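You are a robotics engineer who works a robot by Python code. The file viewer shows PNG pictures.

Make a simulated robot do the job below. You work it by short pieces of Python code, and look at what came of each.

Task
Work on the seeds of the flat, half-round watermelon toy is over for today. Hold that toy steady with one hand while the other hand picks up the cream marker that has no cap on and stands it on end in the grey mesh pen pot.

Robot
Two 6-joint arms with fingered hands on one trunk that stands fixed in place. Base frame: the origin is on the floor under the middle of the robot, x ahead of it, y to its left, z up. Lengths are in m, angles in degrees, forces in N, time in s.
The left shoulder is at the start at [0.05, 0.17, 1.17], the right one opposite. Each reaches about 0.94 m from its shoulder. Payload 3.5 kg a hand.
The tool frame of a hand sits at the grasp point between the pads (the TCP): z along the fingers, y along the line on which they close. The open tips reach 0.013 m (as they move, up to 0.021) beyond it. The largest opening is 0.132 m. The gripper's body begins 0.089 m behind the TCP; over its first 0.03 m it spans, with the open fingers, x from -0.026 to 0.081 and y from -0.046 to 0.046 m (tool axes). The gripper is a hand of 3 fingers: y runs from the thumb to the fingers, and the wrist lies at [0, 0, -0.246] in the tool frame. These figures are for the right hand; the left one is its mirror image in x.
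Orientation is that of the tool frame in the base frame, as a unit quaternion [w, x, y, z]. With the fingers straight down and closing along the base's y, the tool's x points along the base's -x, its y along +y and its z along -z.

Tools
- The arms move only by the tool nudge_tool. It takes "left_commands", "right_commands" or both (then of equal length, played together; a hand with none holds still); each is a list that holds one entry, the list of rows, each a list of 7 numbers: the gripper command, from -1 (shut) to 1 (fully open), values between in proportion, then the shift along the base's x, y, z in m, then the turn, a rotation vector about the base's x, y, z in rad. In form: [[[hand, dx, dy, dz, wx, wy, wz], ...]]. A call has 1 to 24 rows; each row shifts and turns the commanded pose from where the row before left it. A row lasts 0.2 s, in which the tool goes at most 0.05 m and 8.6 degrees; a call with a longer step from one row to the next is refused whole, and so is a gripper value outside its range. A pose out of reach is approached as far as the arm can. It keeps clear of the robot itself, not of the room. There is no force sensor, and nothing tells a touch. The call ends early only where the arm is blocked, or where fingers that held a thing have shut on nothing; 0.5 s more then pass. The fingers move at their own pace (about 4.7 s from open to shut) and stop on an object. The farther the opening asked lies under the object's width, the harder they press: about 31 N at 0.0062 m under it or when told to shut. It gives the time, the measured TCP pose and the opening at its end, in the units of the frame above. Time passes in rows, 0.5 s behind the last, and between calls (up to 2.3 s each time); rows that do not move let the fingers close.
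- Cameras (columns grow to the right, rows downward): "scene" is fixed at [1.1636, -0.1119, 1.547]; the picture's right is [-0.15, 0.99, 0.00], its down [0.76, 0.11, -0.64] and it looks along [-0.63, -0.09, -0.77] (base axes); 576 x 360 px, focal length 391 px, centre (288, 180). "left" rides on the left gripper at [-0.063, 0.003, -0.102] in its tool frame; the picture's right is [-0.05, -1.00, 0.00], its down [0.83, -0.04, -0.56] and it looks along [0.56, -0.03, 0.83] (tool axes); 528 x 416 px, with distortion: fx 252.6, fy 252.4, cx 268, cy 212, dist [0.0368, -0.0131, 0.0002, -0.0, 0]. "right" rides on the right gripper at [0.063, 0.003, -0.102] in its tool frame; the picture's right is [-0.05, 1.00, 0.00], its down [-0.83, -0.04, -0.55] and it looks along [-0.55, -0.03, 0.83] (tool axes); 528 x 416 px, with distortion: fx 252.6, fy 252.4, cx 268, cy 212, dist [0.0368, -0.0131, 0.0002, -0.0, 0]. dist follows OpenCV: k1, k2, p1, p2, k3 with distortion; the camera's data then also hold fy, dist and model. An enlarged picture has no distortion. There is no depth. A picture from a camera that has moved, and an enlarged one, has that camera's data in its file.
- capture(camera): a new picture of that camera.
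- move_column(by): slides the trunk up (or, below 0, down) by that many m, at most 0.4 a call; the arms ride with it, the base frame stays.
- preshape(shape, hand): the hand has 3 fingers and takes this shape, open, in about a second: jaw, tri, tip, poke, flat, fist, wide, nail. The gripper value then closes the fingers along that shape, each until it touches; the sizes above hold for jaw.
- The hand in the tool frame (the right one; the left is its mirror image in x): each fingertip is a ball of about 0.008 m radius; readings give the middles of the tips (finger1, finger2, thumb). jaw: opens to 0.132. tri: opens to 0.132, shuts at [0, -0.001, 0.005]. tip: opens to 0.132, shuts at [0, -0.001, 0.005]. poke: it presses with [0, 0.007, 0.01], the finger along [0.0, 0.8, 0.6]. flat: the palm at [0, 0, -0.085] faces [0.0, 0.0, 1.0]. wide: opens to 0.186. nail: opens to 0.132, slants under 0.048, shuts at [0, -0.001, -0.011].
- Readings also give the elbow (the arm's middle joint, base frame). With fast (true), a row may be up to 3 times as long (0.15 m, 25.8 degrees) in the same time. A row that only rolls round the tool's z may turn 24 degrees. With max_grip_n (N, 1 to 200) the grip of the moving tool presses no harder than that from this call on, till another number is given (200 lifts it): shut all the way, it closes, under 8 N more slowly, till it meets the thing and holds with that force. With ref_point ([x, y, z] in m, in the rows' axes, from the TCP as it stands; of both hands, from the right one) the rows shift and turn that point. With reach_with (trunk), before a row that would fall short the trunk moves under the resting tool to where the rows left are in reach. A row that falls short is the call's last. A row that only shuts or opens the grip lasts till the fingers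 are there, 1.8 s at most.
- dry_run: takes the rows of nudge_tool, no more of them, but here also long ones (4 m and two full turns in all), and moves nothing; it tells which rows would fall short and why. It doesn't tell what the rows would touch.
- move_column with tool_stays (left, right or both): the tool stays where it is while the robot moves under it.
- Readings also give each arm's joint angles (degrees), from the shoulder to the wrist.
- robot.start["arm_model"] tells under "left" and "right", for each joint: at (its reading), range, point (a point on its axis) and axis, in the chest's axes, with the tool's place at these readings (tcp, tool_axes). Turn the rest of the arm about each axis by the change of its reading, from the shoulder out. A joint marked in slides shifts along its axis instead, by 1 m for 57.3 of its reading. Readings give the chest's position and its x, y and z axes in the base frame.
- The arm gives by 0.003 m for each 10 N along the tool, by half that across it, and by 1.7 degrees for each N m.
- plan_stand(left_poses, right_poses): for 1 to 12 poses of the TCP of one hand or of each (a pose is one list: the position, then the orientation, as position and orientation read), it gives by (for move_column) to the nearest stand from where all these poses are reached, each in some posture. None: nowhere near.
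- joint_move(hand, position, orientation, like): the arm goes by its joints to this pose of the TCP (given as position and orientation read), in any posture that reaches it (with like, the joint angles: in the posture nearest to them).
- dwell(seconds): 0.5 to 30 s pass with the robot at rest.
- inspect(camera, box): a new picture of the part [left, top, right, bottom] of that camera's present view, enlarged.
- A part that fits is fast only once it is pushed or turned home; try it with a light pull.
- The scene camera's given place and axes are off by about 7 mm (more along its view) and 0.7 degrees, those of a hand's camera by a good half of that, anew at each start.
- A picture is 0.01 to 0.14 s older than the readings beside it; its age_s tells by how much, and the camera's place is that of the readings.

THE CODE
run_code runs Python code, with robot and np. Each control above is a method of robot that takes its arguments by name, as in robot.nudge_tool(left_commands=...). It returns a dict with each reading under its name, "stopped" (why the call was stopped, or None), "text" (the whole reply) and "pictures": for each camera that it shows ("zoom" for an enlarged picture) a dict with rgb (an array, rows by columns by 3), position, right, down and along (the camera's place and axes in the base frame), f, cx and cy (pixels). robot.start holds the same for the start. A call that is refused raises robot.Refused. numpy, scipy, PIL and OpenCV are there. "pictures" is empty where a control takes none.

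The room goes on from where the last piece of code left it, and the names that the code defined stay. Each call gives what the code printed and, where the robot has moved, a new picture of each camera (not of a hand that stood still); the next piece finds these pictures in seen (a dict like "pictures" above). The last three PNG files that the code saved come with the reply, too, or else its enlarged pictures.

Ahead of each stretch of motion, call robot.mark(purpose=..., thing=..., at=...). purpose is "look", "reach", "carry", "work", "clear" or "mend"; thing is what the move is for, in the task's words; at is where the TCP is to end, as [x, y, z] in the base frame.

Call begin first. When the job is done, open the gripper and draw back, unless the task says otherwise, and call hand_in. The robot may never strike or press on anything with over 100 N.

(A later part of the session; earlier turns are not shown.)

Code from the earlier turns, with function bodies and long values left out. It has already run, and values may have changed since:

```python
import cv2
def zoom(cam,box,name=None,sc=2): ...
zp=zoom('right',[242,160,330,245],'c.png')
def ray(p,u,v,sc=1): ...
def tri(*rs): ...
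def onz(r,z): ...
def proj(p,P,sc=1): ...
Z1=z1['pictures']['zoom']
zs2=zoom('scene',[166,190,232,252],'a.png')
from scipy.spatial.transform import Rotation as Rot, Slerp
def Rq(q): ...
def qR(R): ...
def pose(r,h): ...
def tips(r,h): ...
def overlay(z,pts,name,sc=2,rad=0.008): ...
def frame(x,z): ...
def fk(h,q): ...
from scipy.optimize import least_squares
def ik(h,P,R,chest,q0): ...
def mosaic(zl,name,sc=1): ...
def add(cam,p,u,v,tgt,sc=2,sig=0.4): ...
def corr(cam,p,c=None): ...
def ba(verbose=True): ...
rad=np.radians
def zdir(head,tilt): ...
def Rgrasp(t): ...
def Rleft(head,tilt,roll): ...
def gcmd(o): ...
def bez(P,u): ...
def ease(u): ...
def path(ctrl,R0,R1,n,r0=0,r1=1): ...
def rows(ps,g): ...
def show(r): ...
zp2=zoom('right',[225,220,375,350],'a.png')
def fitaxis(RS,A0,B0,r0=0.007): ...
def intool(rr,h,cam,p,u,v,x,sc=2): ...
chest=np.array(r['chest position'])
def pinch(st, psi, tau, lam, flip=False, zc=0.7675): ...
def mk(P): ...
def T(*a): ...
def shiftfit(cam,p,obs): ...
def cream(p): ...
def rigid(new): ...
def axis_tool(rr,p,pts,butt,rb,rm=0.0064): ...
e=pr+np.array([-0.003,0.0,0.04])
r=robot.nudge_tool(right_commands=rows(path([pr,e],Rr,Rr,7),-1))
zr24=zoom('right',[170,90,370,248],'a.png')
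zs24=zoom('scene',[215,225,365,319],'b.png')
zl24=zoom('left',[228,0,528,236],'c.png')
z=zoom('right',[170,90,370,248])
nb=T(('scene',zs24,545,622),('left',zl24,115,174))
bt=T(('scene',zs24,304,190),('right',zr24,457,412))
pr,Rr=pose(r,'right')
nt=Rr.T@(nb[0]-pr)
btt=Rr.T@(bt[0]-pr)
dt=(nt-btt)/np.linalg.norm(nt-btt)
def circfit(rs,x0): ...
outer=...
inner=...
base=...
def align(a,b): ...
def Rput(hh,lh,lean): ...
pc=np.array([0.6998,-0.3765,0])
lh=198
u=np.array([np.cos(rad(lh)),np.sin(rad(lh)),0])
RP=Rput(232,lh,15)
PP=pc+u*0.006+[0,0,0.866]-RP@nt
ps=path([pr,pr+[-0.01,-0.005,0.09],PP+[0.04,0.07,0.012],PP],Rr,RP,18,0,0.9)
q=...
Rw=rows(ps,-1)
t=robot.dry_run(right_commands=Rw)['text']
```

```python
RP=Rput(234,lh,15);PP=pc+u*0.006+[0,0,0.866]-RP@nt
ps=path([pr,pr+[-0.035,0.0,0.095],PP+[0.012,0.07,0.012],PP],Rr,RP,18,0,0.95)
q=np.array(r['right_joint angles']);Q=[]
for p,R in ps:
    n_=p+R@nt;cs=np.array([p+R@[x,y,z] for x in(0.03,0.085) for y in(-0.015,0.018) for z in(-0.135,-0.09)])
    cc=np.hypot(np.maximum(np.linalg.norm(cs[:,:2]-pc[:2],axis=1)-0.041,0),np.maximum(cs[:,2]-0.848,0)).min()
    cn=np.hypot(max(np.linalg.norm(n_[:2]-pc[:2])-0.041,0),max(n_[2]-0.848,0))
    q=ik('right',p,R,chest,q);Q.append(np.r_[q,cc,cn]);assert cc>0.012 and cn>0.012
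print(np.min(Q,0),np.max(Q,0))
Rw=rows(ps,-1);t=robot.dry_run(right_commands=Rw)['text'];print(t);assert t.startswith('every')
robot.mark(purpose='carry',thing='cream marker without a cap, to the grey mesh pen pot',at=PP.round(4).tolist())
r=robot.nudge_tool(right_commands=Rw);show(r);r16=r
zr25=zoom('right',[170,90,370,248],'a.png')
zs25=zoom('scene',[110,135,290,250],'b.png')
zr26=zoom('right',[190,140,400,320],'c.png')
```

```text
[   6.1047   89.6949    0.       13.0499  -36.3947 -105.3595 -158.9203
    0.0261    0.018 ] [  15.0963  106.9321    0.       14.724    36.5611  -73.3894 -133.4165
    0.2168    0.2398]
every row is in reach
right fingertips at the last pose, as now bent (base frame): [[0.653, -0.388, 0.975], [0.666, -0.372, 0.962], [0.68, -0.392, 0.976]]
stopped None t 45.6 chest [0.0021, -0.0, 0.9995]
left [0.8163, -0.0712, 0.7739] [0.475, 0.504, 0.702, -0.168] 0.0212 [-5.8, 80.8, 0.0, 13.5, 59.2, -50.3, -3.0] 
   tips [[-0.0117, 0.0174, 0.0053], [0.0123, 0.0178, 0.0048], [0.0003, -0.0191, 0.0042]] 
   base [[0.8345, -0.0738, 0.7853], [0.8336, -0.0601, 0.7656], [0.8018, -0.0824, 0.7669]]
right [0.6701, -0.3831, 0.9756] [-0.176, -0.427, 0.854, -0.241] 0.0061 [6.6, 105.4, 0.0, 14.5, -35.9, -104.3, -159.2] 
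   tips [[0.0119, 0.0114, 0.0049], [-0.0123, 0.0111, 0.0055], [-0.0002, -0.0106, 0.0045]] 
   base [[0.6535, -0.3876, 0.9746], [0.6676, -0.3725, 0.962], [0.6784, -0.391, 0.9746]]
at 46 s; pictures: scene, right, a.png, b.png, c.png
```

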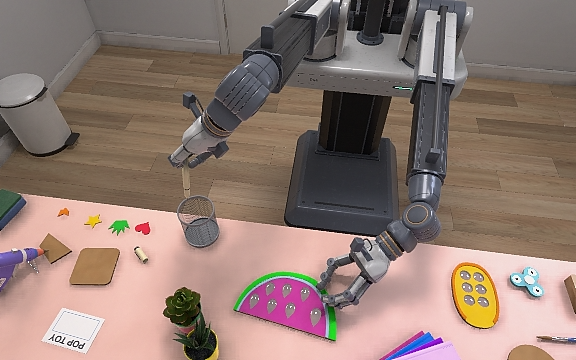

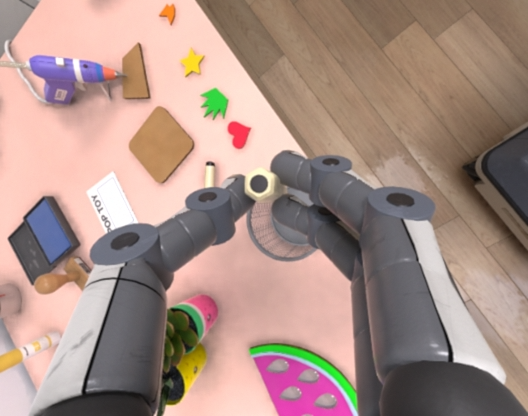

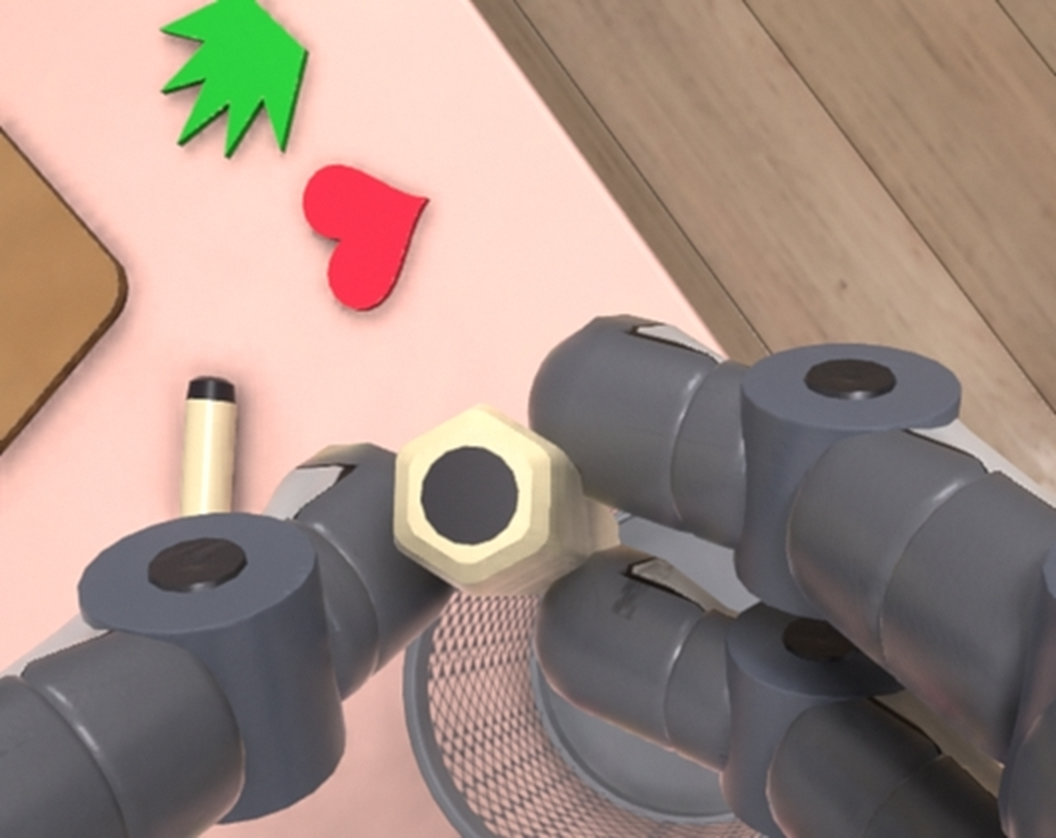

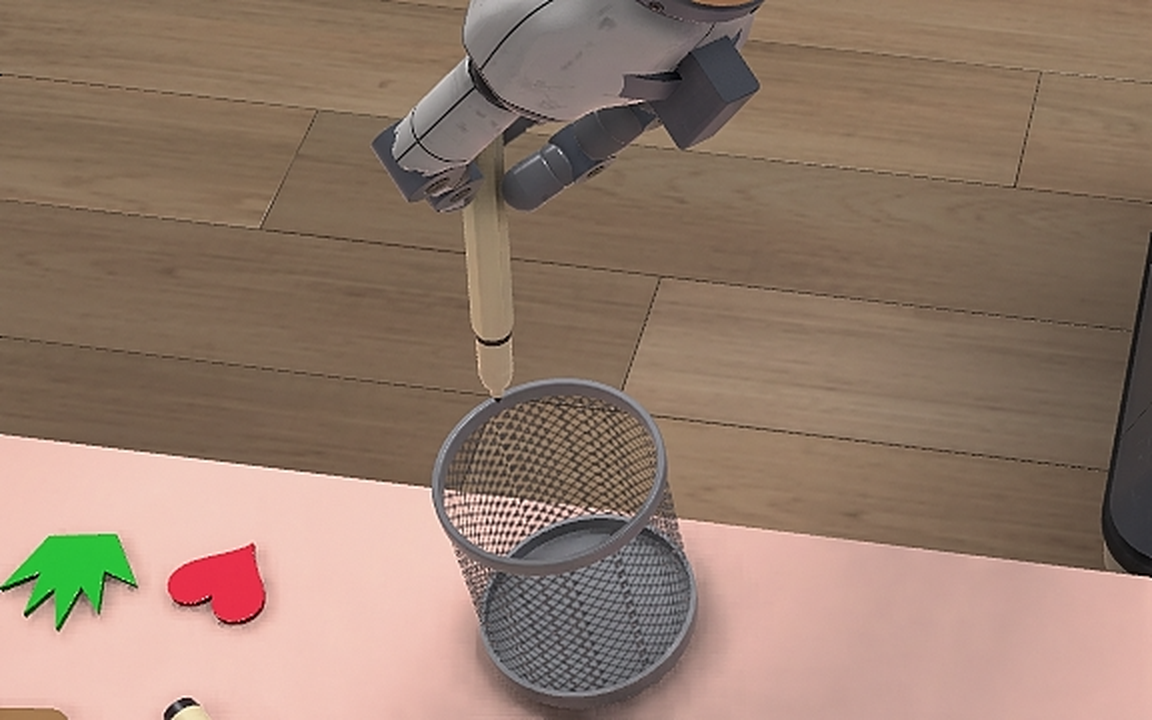

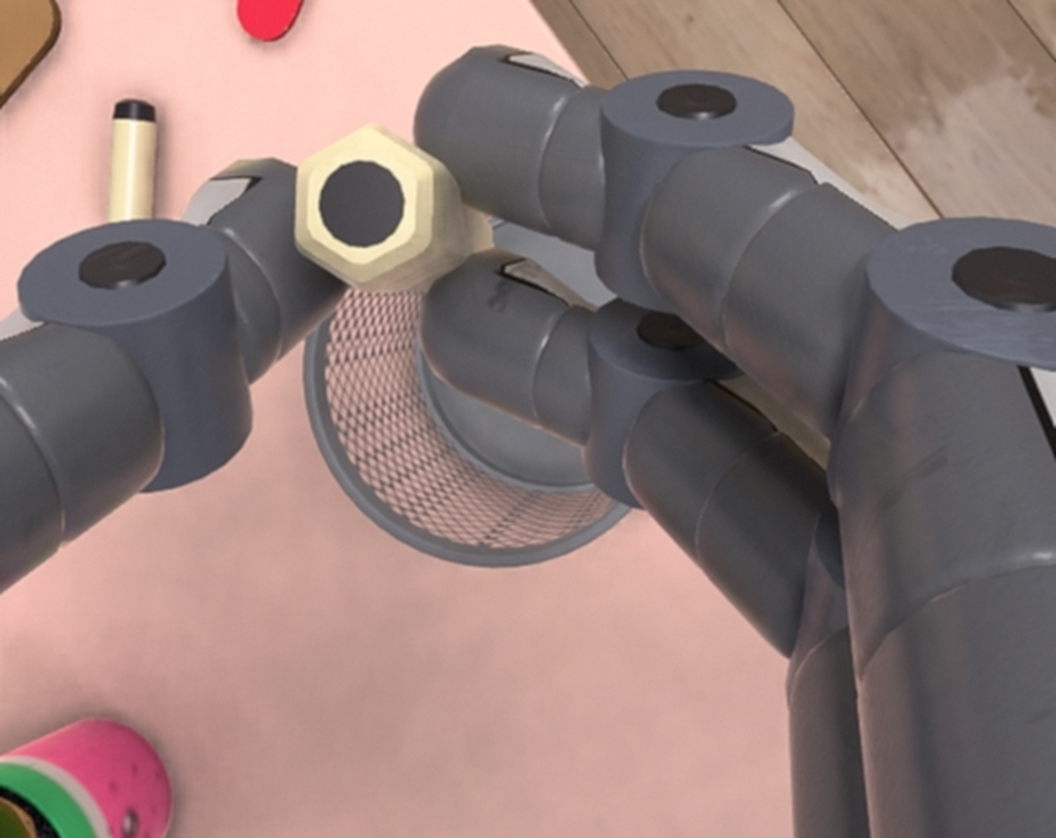

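```python
zr27=zoom('right',[170,90,370,248],'a.png');zs27=zoom('scene',[150,150,240,206],'b.png')
pr,Rr=pose(r,'right')
neck=T(('scene',zs25,495,378),('right',zr25,588,531));print('neck',neck)
o,e=ray(corr('right',zr25),469,495,2)
o0,e0=ray(corr('right',zr24),457,412,2);d0=(bt[0]-o0)@e0
b_=o+e*d0*94/97;print('butt',b_,np.linalg.norm(neck[0]-b_))
dd=(neck[0]-b_)/np.linalg.norm(neck[0]-b_);n_=b_+dd*0.139;print('nib',n_,dd,proj(corr('scene',zs25),n_,2),proj(corr('scene',zs25),b_+dd*0.105,2))
nt=Rr.T@(n_-pr);dt=Rr.T@dd;print(nt,dt)
for t in tips(r,'right'):
    q=t-n_;print('from nib',-q@dd,'offset',q-dd*(q@dd),np.linalg.norm(q-dd*(q@dd)))
print(circfit([ray(corr(c,p),*uv,2) for c,p,l in [('right',zr26,[(304,370),(330,470),(400,543),(490,567),(570,553),(625,515)]),outer[0]] for uv in l],[.699,-.376,.845,.04]))
```

```text
neck (array([ 0.6815, -0.3972,  0.8726]), [0.0001, 0.0001])
butt [ 0.6639 -0.3831  0.9988] 0.12822170411136832
nib [ 0.683  -0.3984  0.862 ] [ 0.1372 -0.1099 -0.9844] [495.9635 399.1829] [492.0867 331.3377]
[-0.055   0.0113  0.1007] [-0.5061  0.0883  0.8579]
from nib 0.11607592460805037 offset [-0.0135 -0.002  -0.0017] 0.013736411841257424
from nib 0.10333976063878768 offset [-0.0012  0.0145 -0.0018] 0.014676434152570137
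from nib 0.1122378625862593 offset [ 0.0109 -0.005   0.0021] 0.012117206018786382
(array([ 0.6998, -0.376 ,  0.8465,  0.0413]), array([-0.9, -0.2,  0.5,  0.1,  0.3, -0. ,  0.1,  0.7,  0.1, -0.3, -0.2,
       -0.3]))
at 46 s; pictures: a.png, b.png
```

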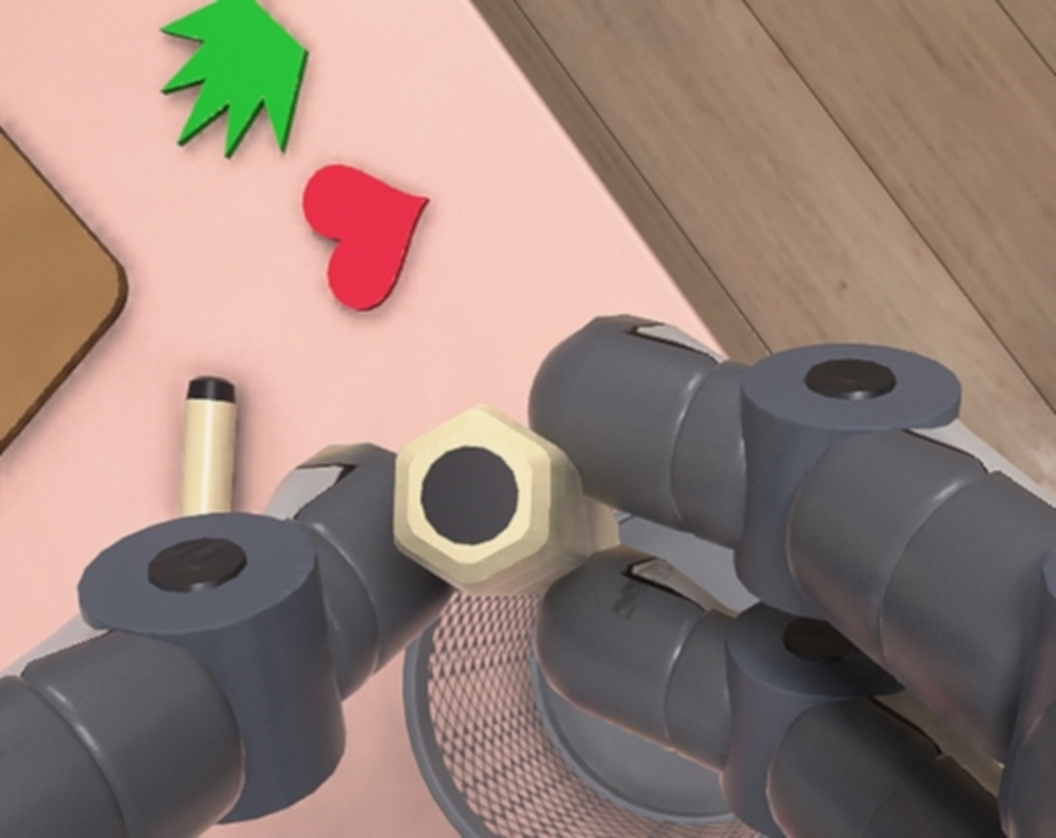

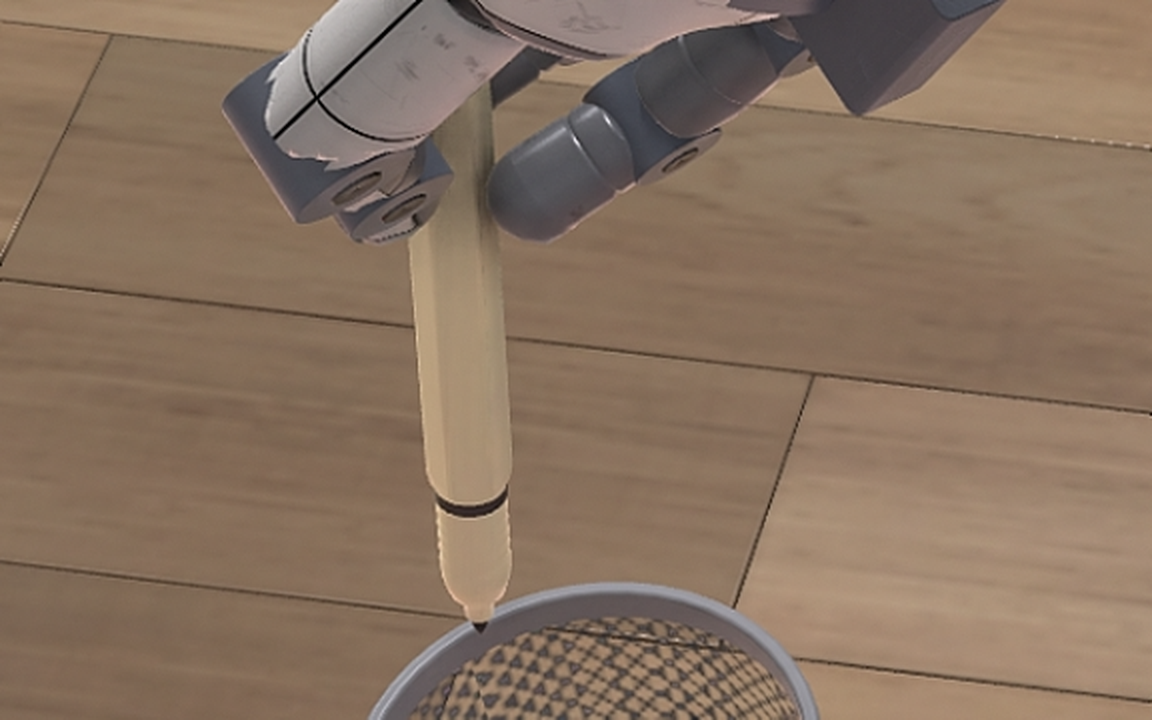

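```python
nt=nt+dt*0.0015
pr,Rr=pose(r,'right');n0=pr+Rr@nt
lh=250;u=np.array([np.cos(rad(lh)),np.sin(rad(lh)),0]);lean=15
up=u*np.sin(rad(lean))+[0,0,np.cos(rad(lean))]
RF=Rot.from_rotvec(up*rad(-4)).as_matrix()@align(-Rr@dt,up)@Rr
nF=pc-u*0.003+[0,0,0.7545]
pn=path([n0,pc+u*0.002+[0,0,0.858],pc+[0,0,0.81],nF],Rr,RF,13,0.05,0.9)
ps=[(n-R@nt,R) for n,R in pn]
def rimd(P):return np.hypot(np.linalg.norm(P[:2]-pc[:2])-0.0395,max(P[2]-0.847,0))-0.0015
q=np.array(r['right_joint angles'])
for p,R in ps:
    mc=min(rimd(p+R@(nt-dt*s_)) for s_ in np.linspace(0,.139,30))-0.0068
    fc=min(rimd(p+R@np.array(t)) for t in r['right_fingertips']+[[.012,.018,.005],[-.012,.018,.005],[0,-.019,.004],[-.012,.03,-.016],[0,-.027,-.018]])-0.0095
    q=ik('right',p,R,chest,q);print((p+R@nt),round(mc,4),round(fc,4),q.round(0));assert mc>0.003 and fc>0.0015
Rw=rows(ps,-1);t=robot.dry_run(right_commands=Rw)['text'];print(t);assert t.startswith('every')
robot.mark(purpose='carry',thing='cream marker without a cap, into the grey mesh pen pot',at=ps[-1][0].round(4).tolist())
r=robot.nudge_tool(right_commands=Rw);show(r);r17=r;print(ps[-1][0])
zr28=zoom('right',[170,90,370,248],'a.png')
zs28=zoom('scene',[135,170,265,251],'b.png')
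```

```text
[ 0.6832 -0.3985  0.8605] 0.0097 0.1027 [   7.  105.    0.   14.  -36. -104. -159.]
[ 0.684  -0.3975  0.8604] 0.0105 0.1026 [   7.  105.    0.   14.  -36. -104. -159.]
[ 0.686  -0.3949  0.8595] 0.0124 0.1022 [   7.  105.    0.   15.  -35. -104. -159.]
[ 0.6888 -0.3913  0.8571] 0.0151 0.1007 [   7.  105.    0.   15.  -34. -105. -159.]
[ 0.6918 -0.3875  0.8523] 0.0182 0.0972 [   8.  105.    0.   15.  -31. -105. -160.]
[ 0.6945 -0.3839  0.8445] 0.0218 0.0908 [   9.  105.    0.   16.  -29. -106. -160.]
[ 0.6967 -0.3809  0.8338] 0.0241 0.0815 [  10.  104.    0.   16.  -26. -106. -160.]
[ 0.6983 -0.3785  0.8205] 0.0243 0.0698 [  11.  103.    0.   16.  -24. -106. -160.]
[ 0.6994 -0.3769  0.8056] 0.0225 0.0565 [  12.  102.    0.   16.  -21. -105. -161.]
[ 0.7    -0.3757  0.7905] 0.0191 0.0431 [  13.  101.    0.   16.  -19. -105. -161.]
[ 0.7004 -0.3748  0.7765] 0.015 0.0298 [  14.  100.    0.   17.  -17. -104. -161.]
[ 0.7006 -0.3742  0.765 ] 0.0113 0.0175 [  14.   99.    0.   17.  -16. -104. -161.]
[ 0.7008 -0.3738  0.7573] 0.0095 0.0096 [  14.   99.    0.   17.  -16. -103. -161.]
[ 0.7008 -0.3737  0.7545] 0.0088 0.0069 [  14.   98.    0.   17.  -16. -103. -161.]
right hand would fall short: row 7, 9 (row 7: joint 3 at its end (1 is at the shoulder); short by 0.007 m and 2.0 degrees; no clear posture reaches the last pose from here; it does with the tool turned by [-17.0, -23.0, 8.0] degrees about the base axes; with reach_with the robot looks for a place from which the rows are in reach)
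right fingertips at the last pose, as now bent (base frame): [[0.677, -0.404, 0.867], [0.691, -0.386, 0.86], [0.702, -0.408, 0.865]]
Traceback (most recent call last):
  File "code43", line 16, in <module>
    Rw=rows(ps,-1);t=robot.dry_run(right_commands=Rw)['text'];print(t);assert t.startswith('every')
                                                                              ~~~~~~~~~~~~^^^^^^^^^
AssertionError
at 46 s; pictures: scene
```

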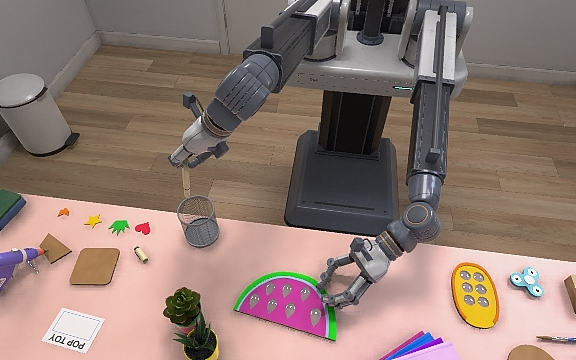

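```python
lh=238;u=np.array([np.cos(rad(lh)),np.sin(rad(lh)),0]);lean=16.5
up=u*np.sin(rad(lean))+[0,0,np.cos(rad(lean))]
RF=Rot.from_rotvec(up*rad(2)).as_matrix()@align(-Rr@dt,up)@Rr
nF=pc-u*0.003+[0,0,0.7545]
pn=path([n0,pc+u*0.005+[0,0,0.858],pc+[0,0,0.81],nF],Rr,RF,13,0.0,0.85)
ps=[(n-R@nt,R) for n,R in pn]
q=np.array(r['right_joint angles']);Q=[]
for p,R in ps:
    mc=min(rimd(p+R@(nt-dt*s_)) for s_ in np.linspace(0,.139,30))-0.0068
    fc=min(rimd(p+R@np.array(t)) for t in r['right_fingertips']+[[.012,.018,.005],[-.012,.018,.005],[0,-.019,.004],[-.012,.03,-.016],[0,-.027,-.018]])-0.0095
    q=ik('right',p,R,chest,q);Q.append(np.r_[q,mc,fc]);assert mc>0.003 and fc>0.0015
print(np.min(Q,0),np.max(Q,0))
Rw=rows(ps,-1);t=robot.dry_run(right_commands=Rw)['text'];print(t);assert t.startswith('every')
robot.mark(purpose='carry',thing='cream marker without a cap, into the grey mesh pen pot',at=ps[-1][0].round(4).tolist())
r=robot.nudge_tool(right_commands=Rw);show(r);r17=r;print(ps[-1][0])
zr28=zoom('right',[170,90,370,248],'a.png')
zs28=zoom('scene',[135,170,265,251],'b.png')
zs29=zoom('scene',[166,200,236,250],'c.png')
p,R=pose(r,'right');print(p+R@nt,proj(corr('scene',zs29),p+R@nt,2))
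```

```text
[   6.6647   98.8366    0.       14.3836  -35.8925 -104.1882 -165.34
    0.0062    0.0062] [  14.5083  105.6281    0.       14.9236  -15.0914  -97.2524 -159.2147
    0.022     0.1028]
every row is in reach
right fingertips at the last pose, as now bent (base frame): [[0.67, -0.405, 0.865], [0.683, -0.386, 0.859], [0.696, -0.407, 0.865]]
stopped None t 48.7 chest [0.0021, -0.0001, 0.9995]
left [0.8163, -0.0713, 0.7739] [0.475, 0.504, 0.702, -0.168] 0.0212 [-5.8, 80.8, 0.0, 13.5, 59.2, -50.3, -3.0] 
   tips [[-0.0117, 0.0174, 0.0053], [0.0123, 0.0178, 0.0048], [0.0003, -0.0191, 0.0042]] 
   base [[0.8345, -0.0739, 0.7853], [0.8336, -0.0602, 0.7656], [0.8018, -0.0825, 0.7669]]
right [0.6864, -0.4013, 0.8669] [-0.078, -0.487, 0.864, -0.106] 0.0061 [14.5, 99.0, 0.0, 14.5, -15.1, -96.9, -165.3] 
   tips [[0.0119, 0.0114, 0.0049], [-0.0123, 0.0111, 0.0055], [-0.0002, -0.0106, 0.0045]] 
   base [[0.6704, -0.4066, 0.8638], [0.683, -0.387, 0.8575], [0.6954, -0.4076, 0.8636]]
[ 0.6865 -0.3994  0.8675]
[ 0.7021 -0.376   0.7539] [595.4561 480.408 ]
at 49 s; pictures: scene, right, a.png, b.png, c.png
```

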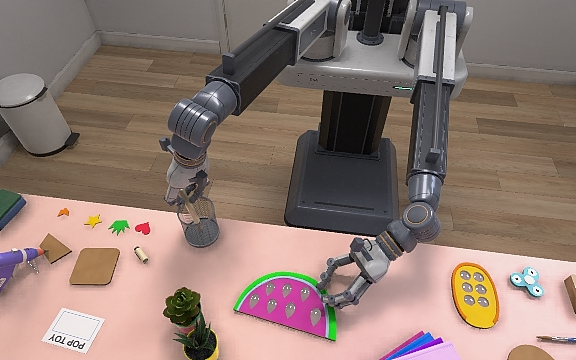

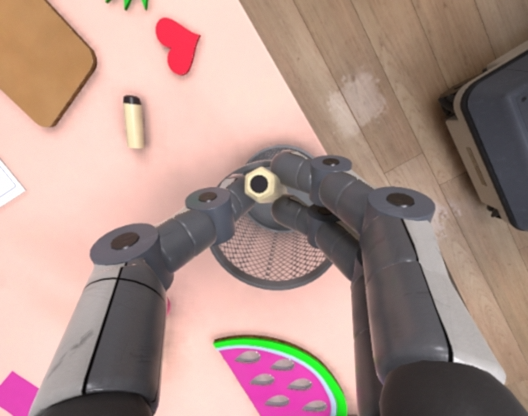

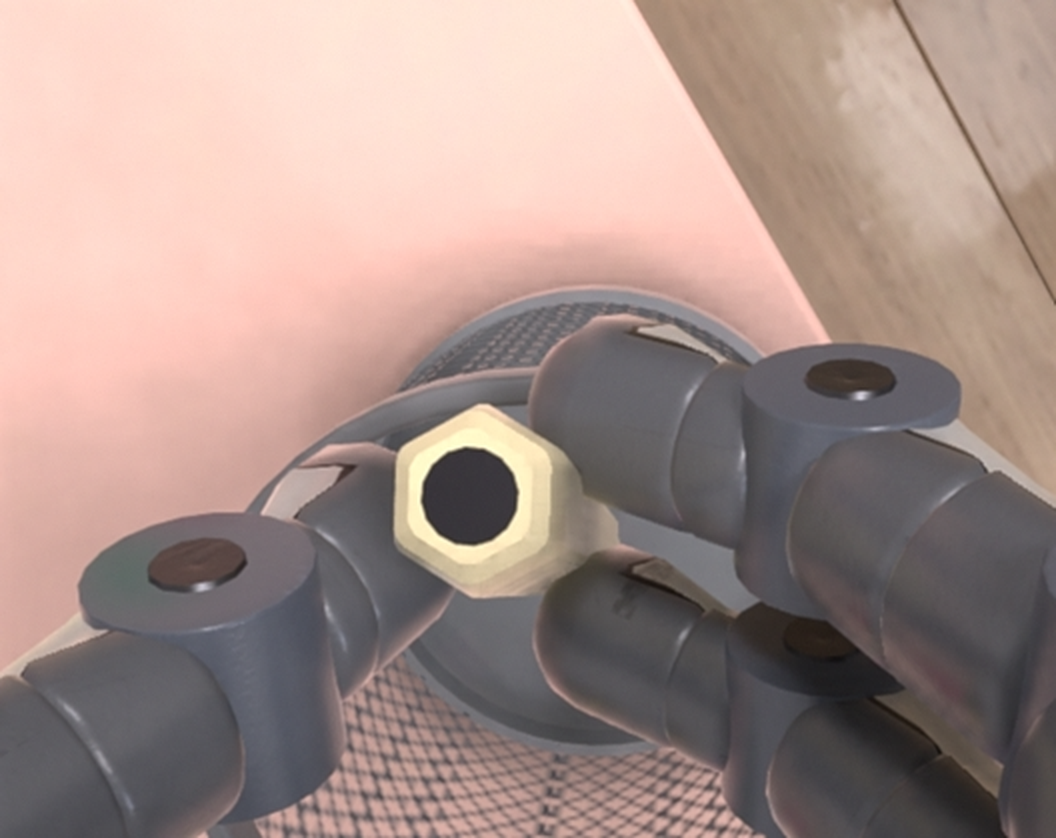

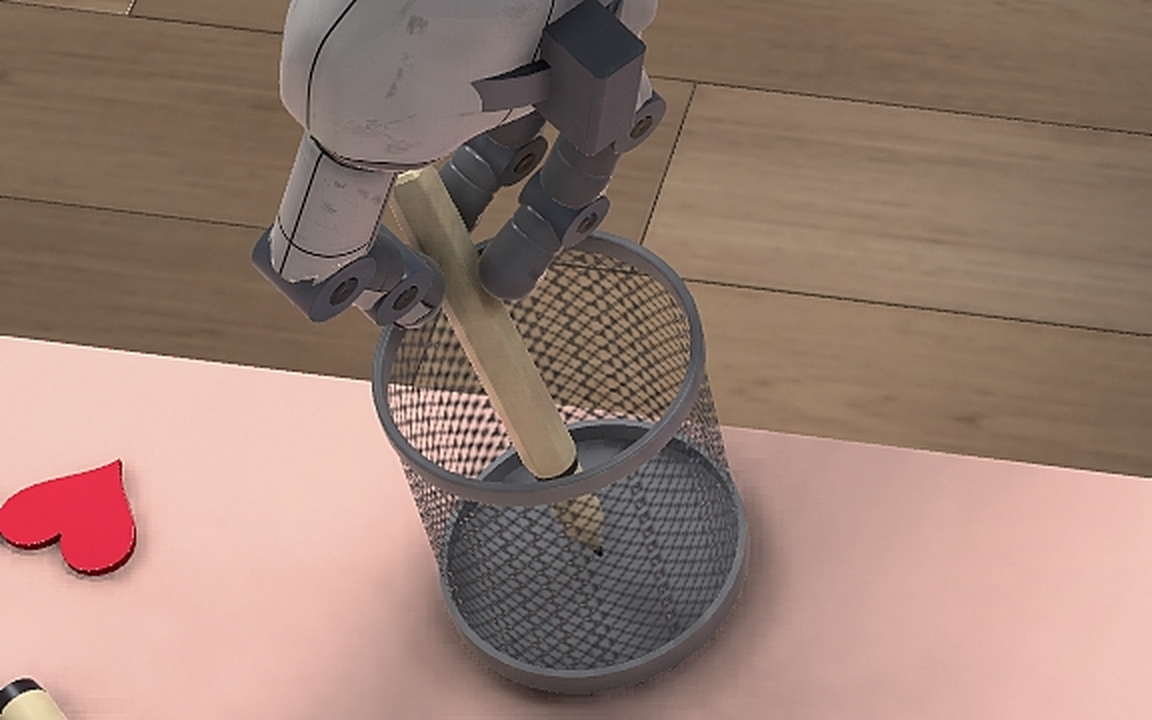

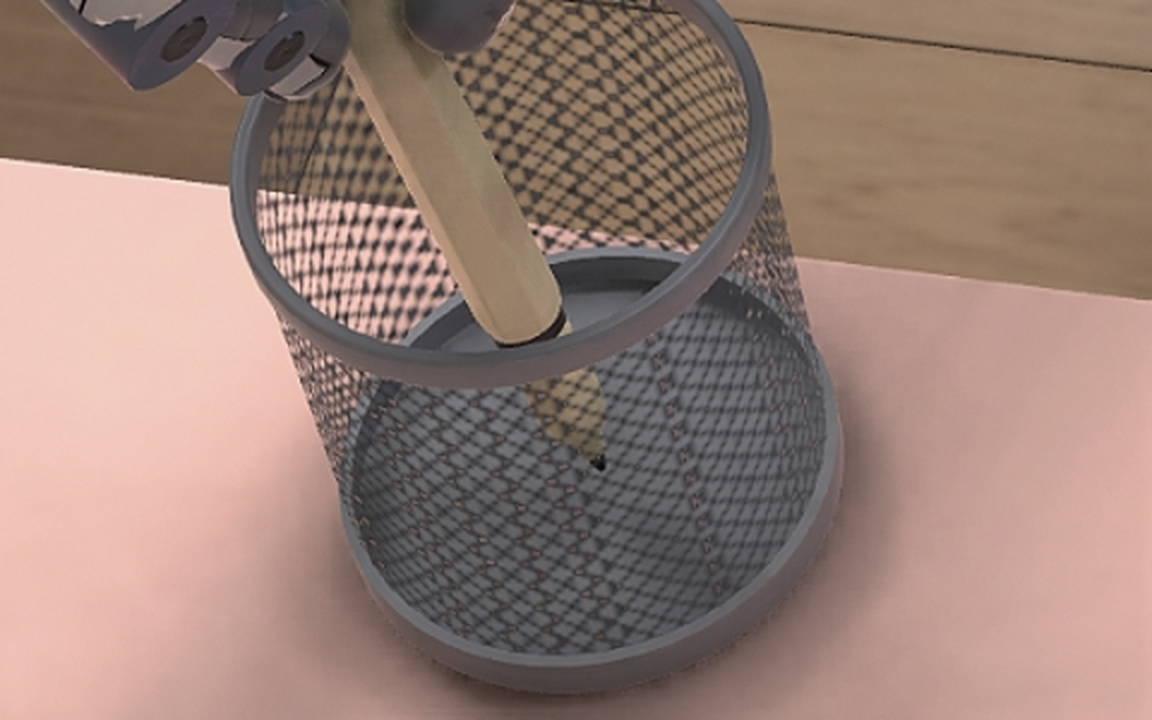

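```python
pr,Rr=pose(r,'right');e=np.array([0.645,-0.37,0.985])
ps=path([pr,pr-Rr[:,2]*0.06,e+[0.03,0,-0.02],e],Rr,Rr,11)
Rw=[[[gcmd(0.022),0,0,0,0,0,0]]+rows(ps,[gcmd(0.024),gcmd(0.028)]+[gcmd(0.075)]*9)[0]]
t=robot.dry_run(right_commands=Rw)['text'];print(t);assert t.startswith('every')
robot.mark(purpose='clear',thing='cream marker in the grey mesh pen pot',at=e.tolist())
r=robot.nudge_tool(right_commands=Rw);show(r);r18=r
zs30=zoom('scene',[140,170,265,250],'a.png')
zr30=zoom('right',[170,130,350,272],'b.png')
```

```text
every row is in reach
right fingertips at the last pose, as now bent (base frame): [[0.628, -0.374, 0.983], [0.642, -0.355, 0.977], [0.654, -0.375, 0.983]]
stopped None t 52.3 chest [0.002, -0.0, 0.9995]
left [0.8161, -0.0711, 0.774] [0.475, 0.504, 0.702, -0.168] 0.0207 [-5.8, 80.8, 0.0, 13.5, 59.2, -50.4, -3.0] 
   tips [[-0.0117, 0.0174, 0.0053], [0.0123, 0.0178, 0.0048], [0.0003, -0.0191, 0.0042]] 
   base [[0.8343, -0.0737, 0.7854], [0.8334, -0.06, 0.7657], [0.8016, -0.0823, 0.767]]
right [0.6452, -0.3687, 0.9854] [-0.079, -0.487, 0.864, -0.106] 0.0752 [12.6, 109.9, 0.0, 13.6, -15.9, -107.9, -166.5] 
   tips [[0.0118, 0.0459, 0.0052], [-0.012, 0.0454, 0.006], [0.0004, -0.0465, 0.0039]] 
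   base [[0.5996, -0.3567, 0.9783], [0.6122, -0.3375, 0.9719], [0.6847, -0.3935, 0.9867]]
at 52 s; pictures: scene, right, a.png, b.png
```

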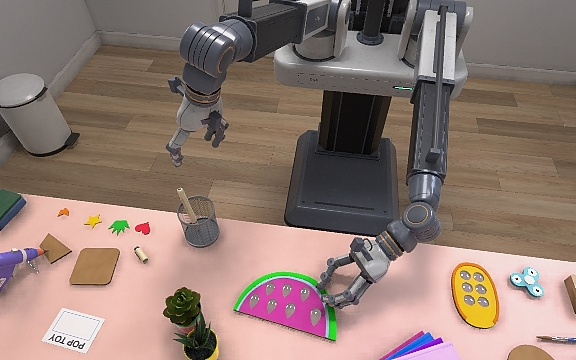

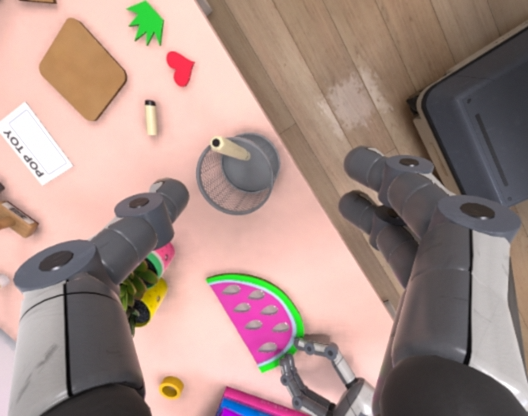

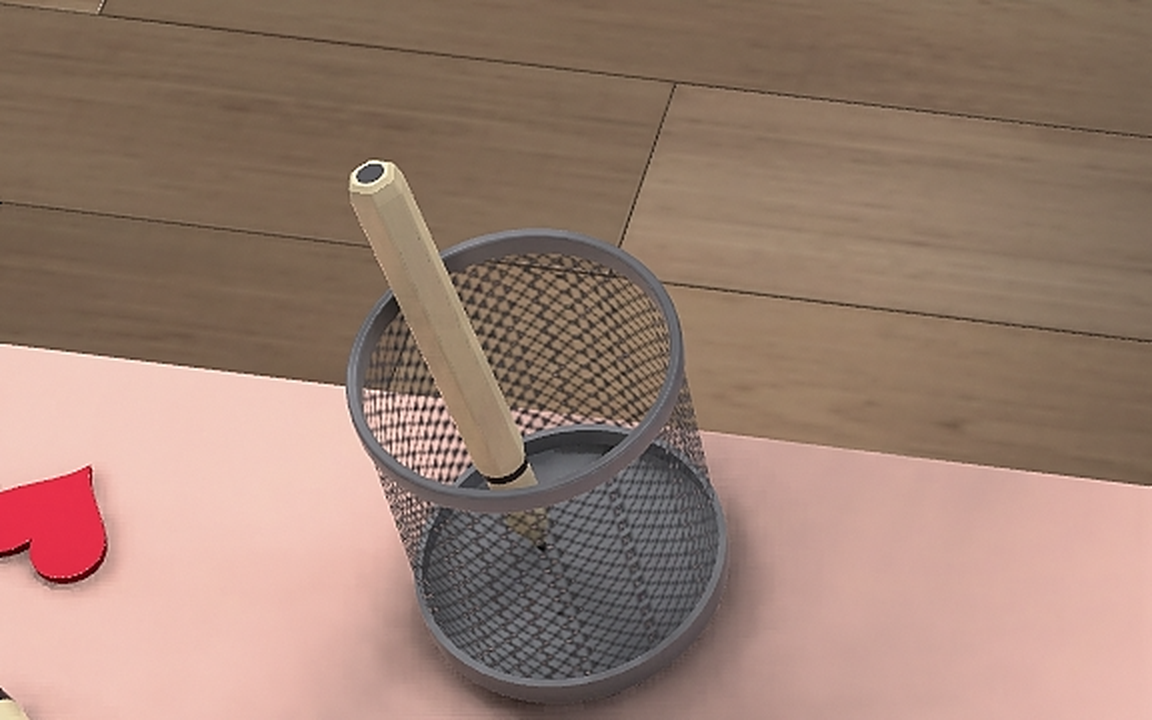

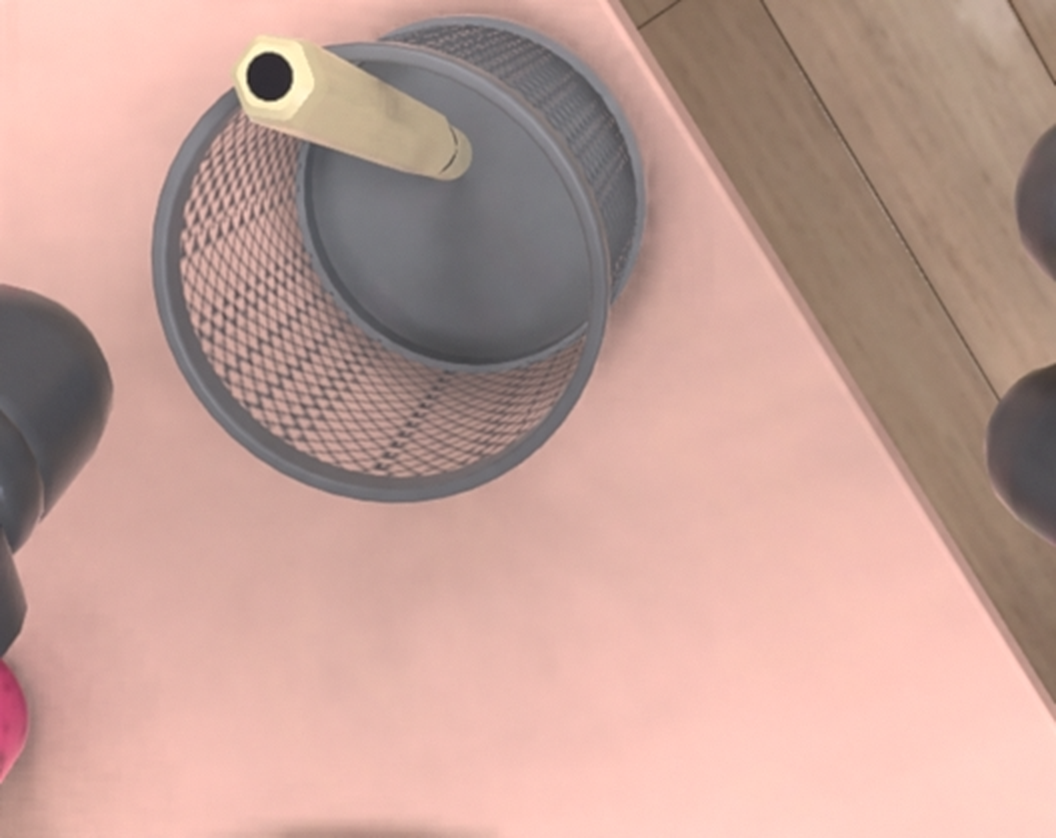

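```python
pl,Rl=pose(r,'left');e=np.array([0.73,0.01,0.89])
ps=path([pl,pl+[0,0,0.06],e+[0.04,-0.04,-0.02],e],Rl,Rl,11)
L=rows(ps,[gcmd(0.021)]*2+[gcmd(0.075)]*9)
t=robot.dry_run(left_commands=L)['text'];print(t);assert t.startswith('every')
robot.mark(purpose='clear',thing='watermelon toy',at=e.tolist())
r=robot.nudge_tool(left_commands=L);show(r)
zs31=zoom('scene',[140,170,265,250],'a.png')
zs32=zoom('scene',[220,250,350,350]);mosaic([Z1,zs32],'b.png')
bt=T(('scene',zs30,370,174),('right',zr30,270,77))[0];rg=T(('scene',zs30,506,468),('right',zr30,427,147))[0];d=bt-rg;d/=np.linalg.norm(d);print(bt,'lean',np.degrees(np.arccos(d[2])),'tip',bt-d*0.139)
```

```text
every row is in reach
left fingertips at the last pose, as now bent (base frame): [[0.749, 0.006, 0.899], [0.748, 0.02, 0.879], [0.716, -0.002, 0.88]]
stopped None t 55.0 chest [0.0007, -0.0, 1.0012]
left [0.73, 0.0085, 0.8872] [0.473, 0.506, 0.701, -0.167] 0.0751 [1.5, 90.9, 0.0, 7.8, 55.4, -62.0, 2.4] 
   tips [[-0.0125, 0.0444, 0.0054], [0.0121, 0.0459, 0.0067], [-0.0002, -0.0459, 0.0043]] 
   base [[0.7717, 0.0169, 0.9058], [0.7727, 0.0302, 0.885], [0.6923, -0.0145, 0.874]]
right [0.646, -0.3695, 0.9856] [-0.08, -0.486, 0.864, -0.104] 0.0752 [12.6, 109.9, 0.0, 13.6, -15.9, -107.9, -166.5] 
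   tips [[0.0118, 0.0459, 0.0052], [-0.012, 0.0454, 0.006], [0.0004, -0.0465, 0.0039]] 
   base [[0.6004, -0.3573, 0.9787], [0.6131, -0.3382, 0.9723], [0.6855, -0.3944, 0.9867]]
[ 0.6812 -0.41    0.8912] lean 12.959666721133623 tip [ 0.699  -0.3844  0.7557]
at 55 s; pictures: scene, left, a.png, b.png
```

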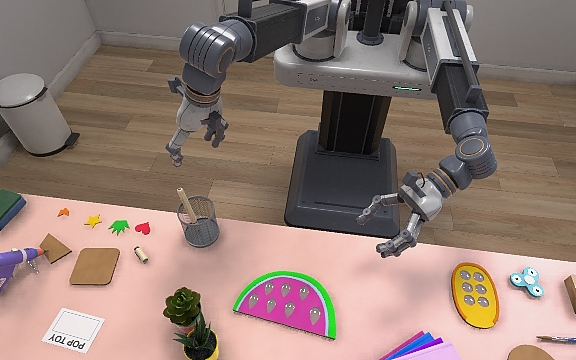

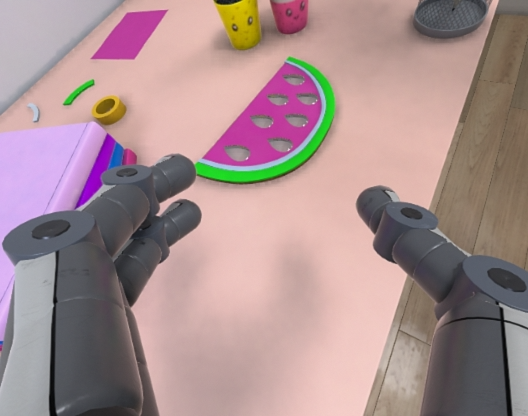

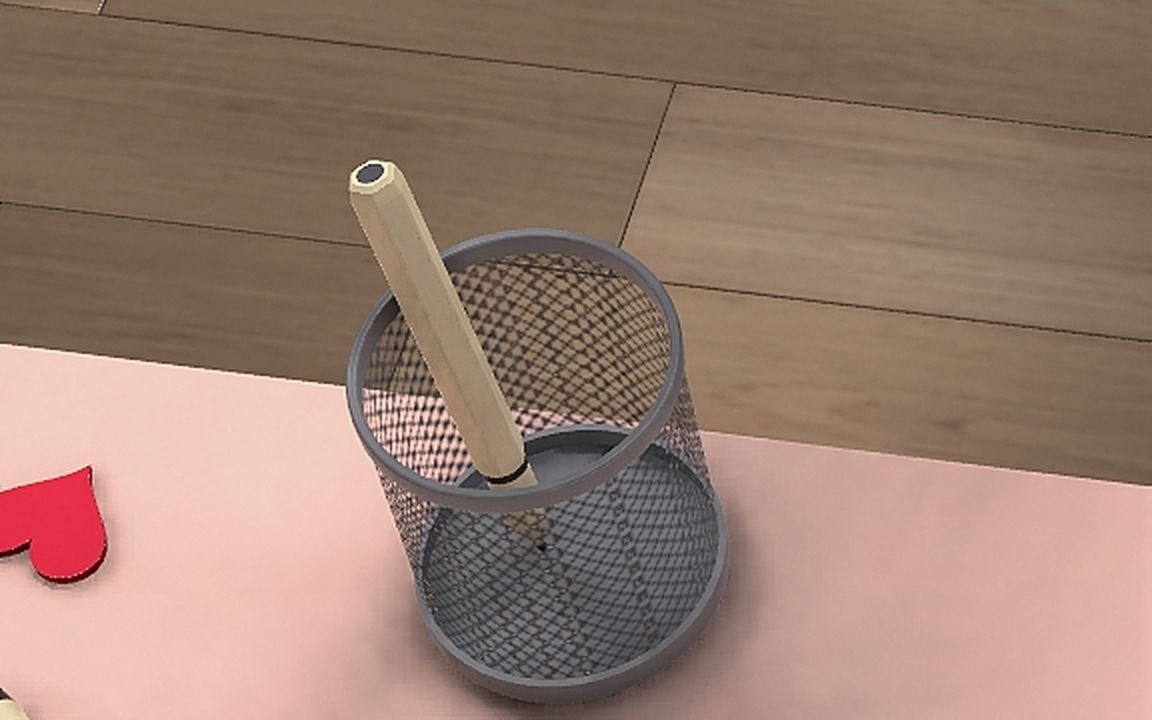

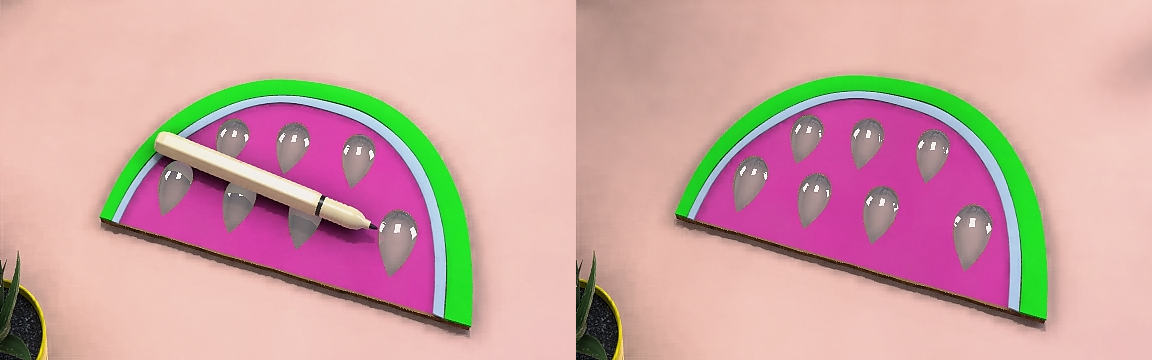

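Request:
hand_in()

```text
Handed in.
```

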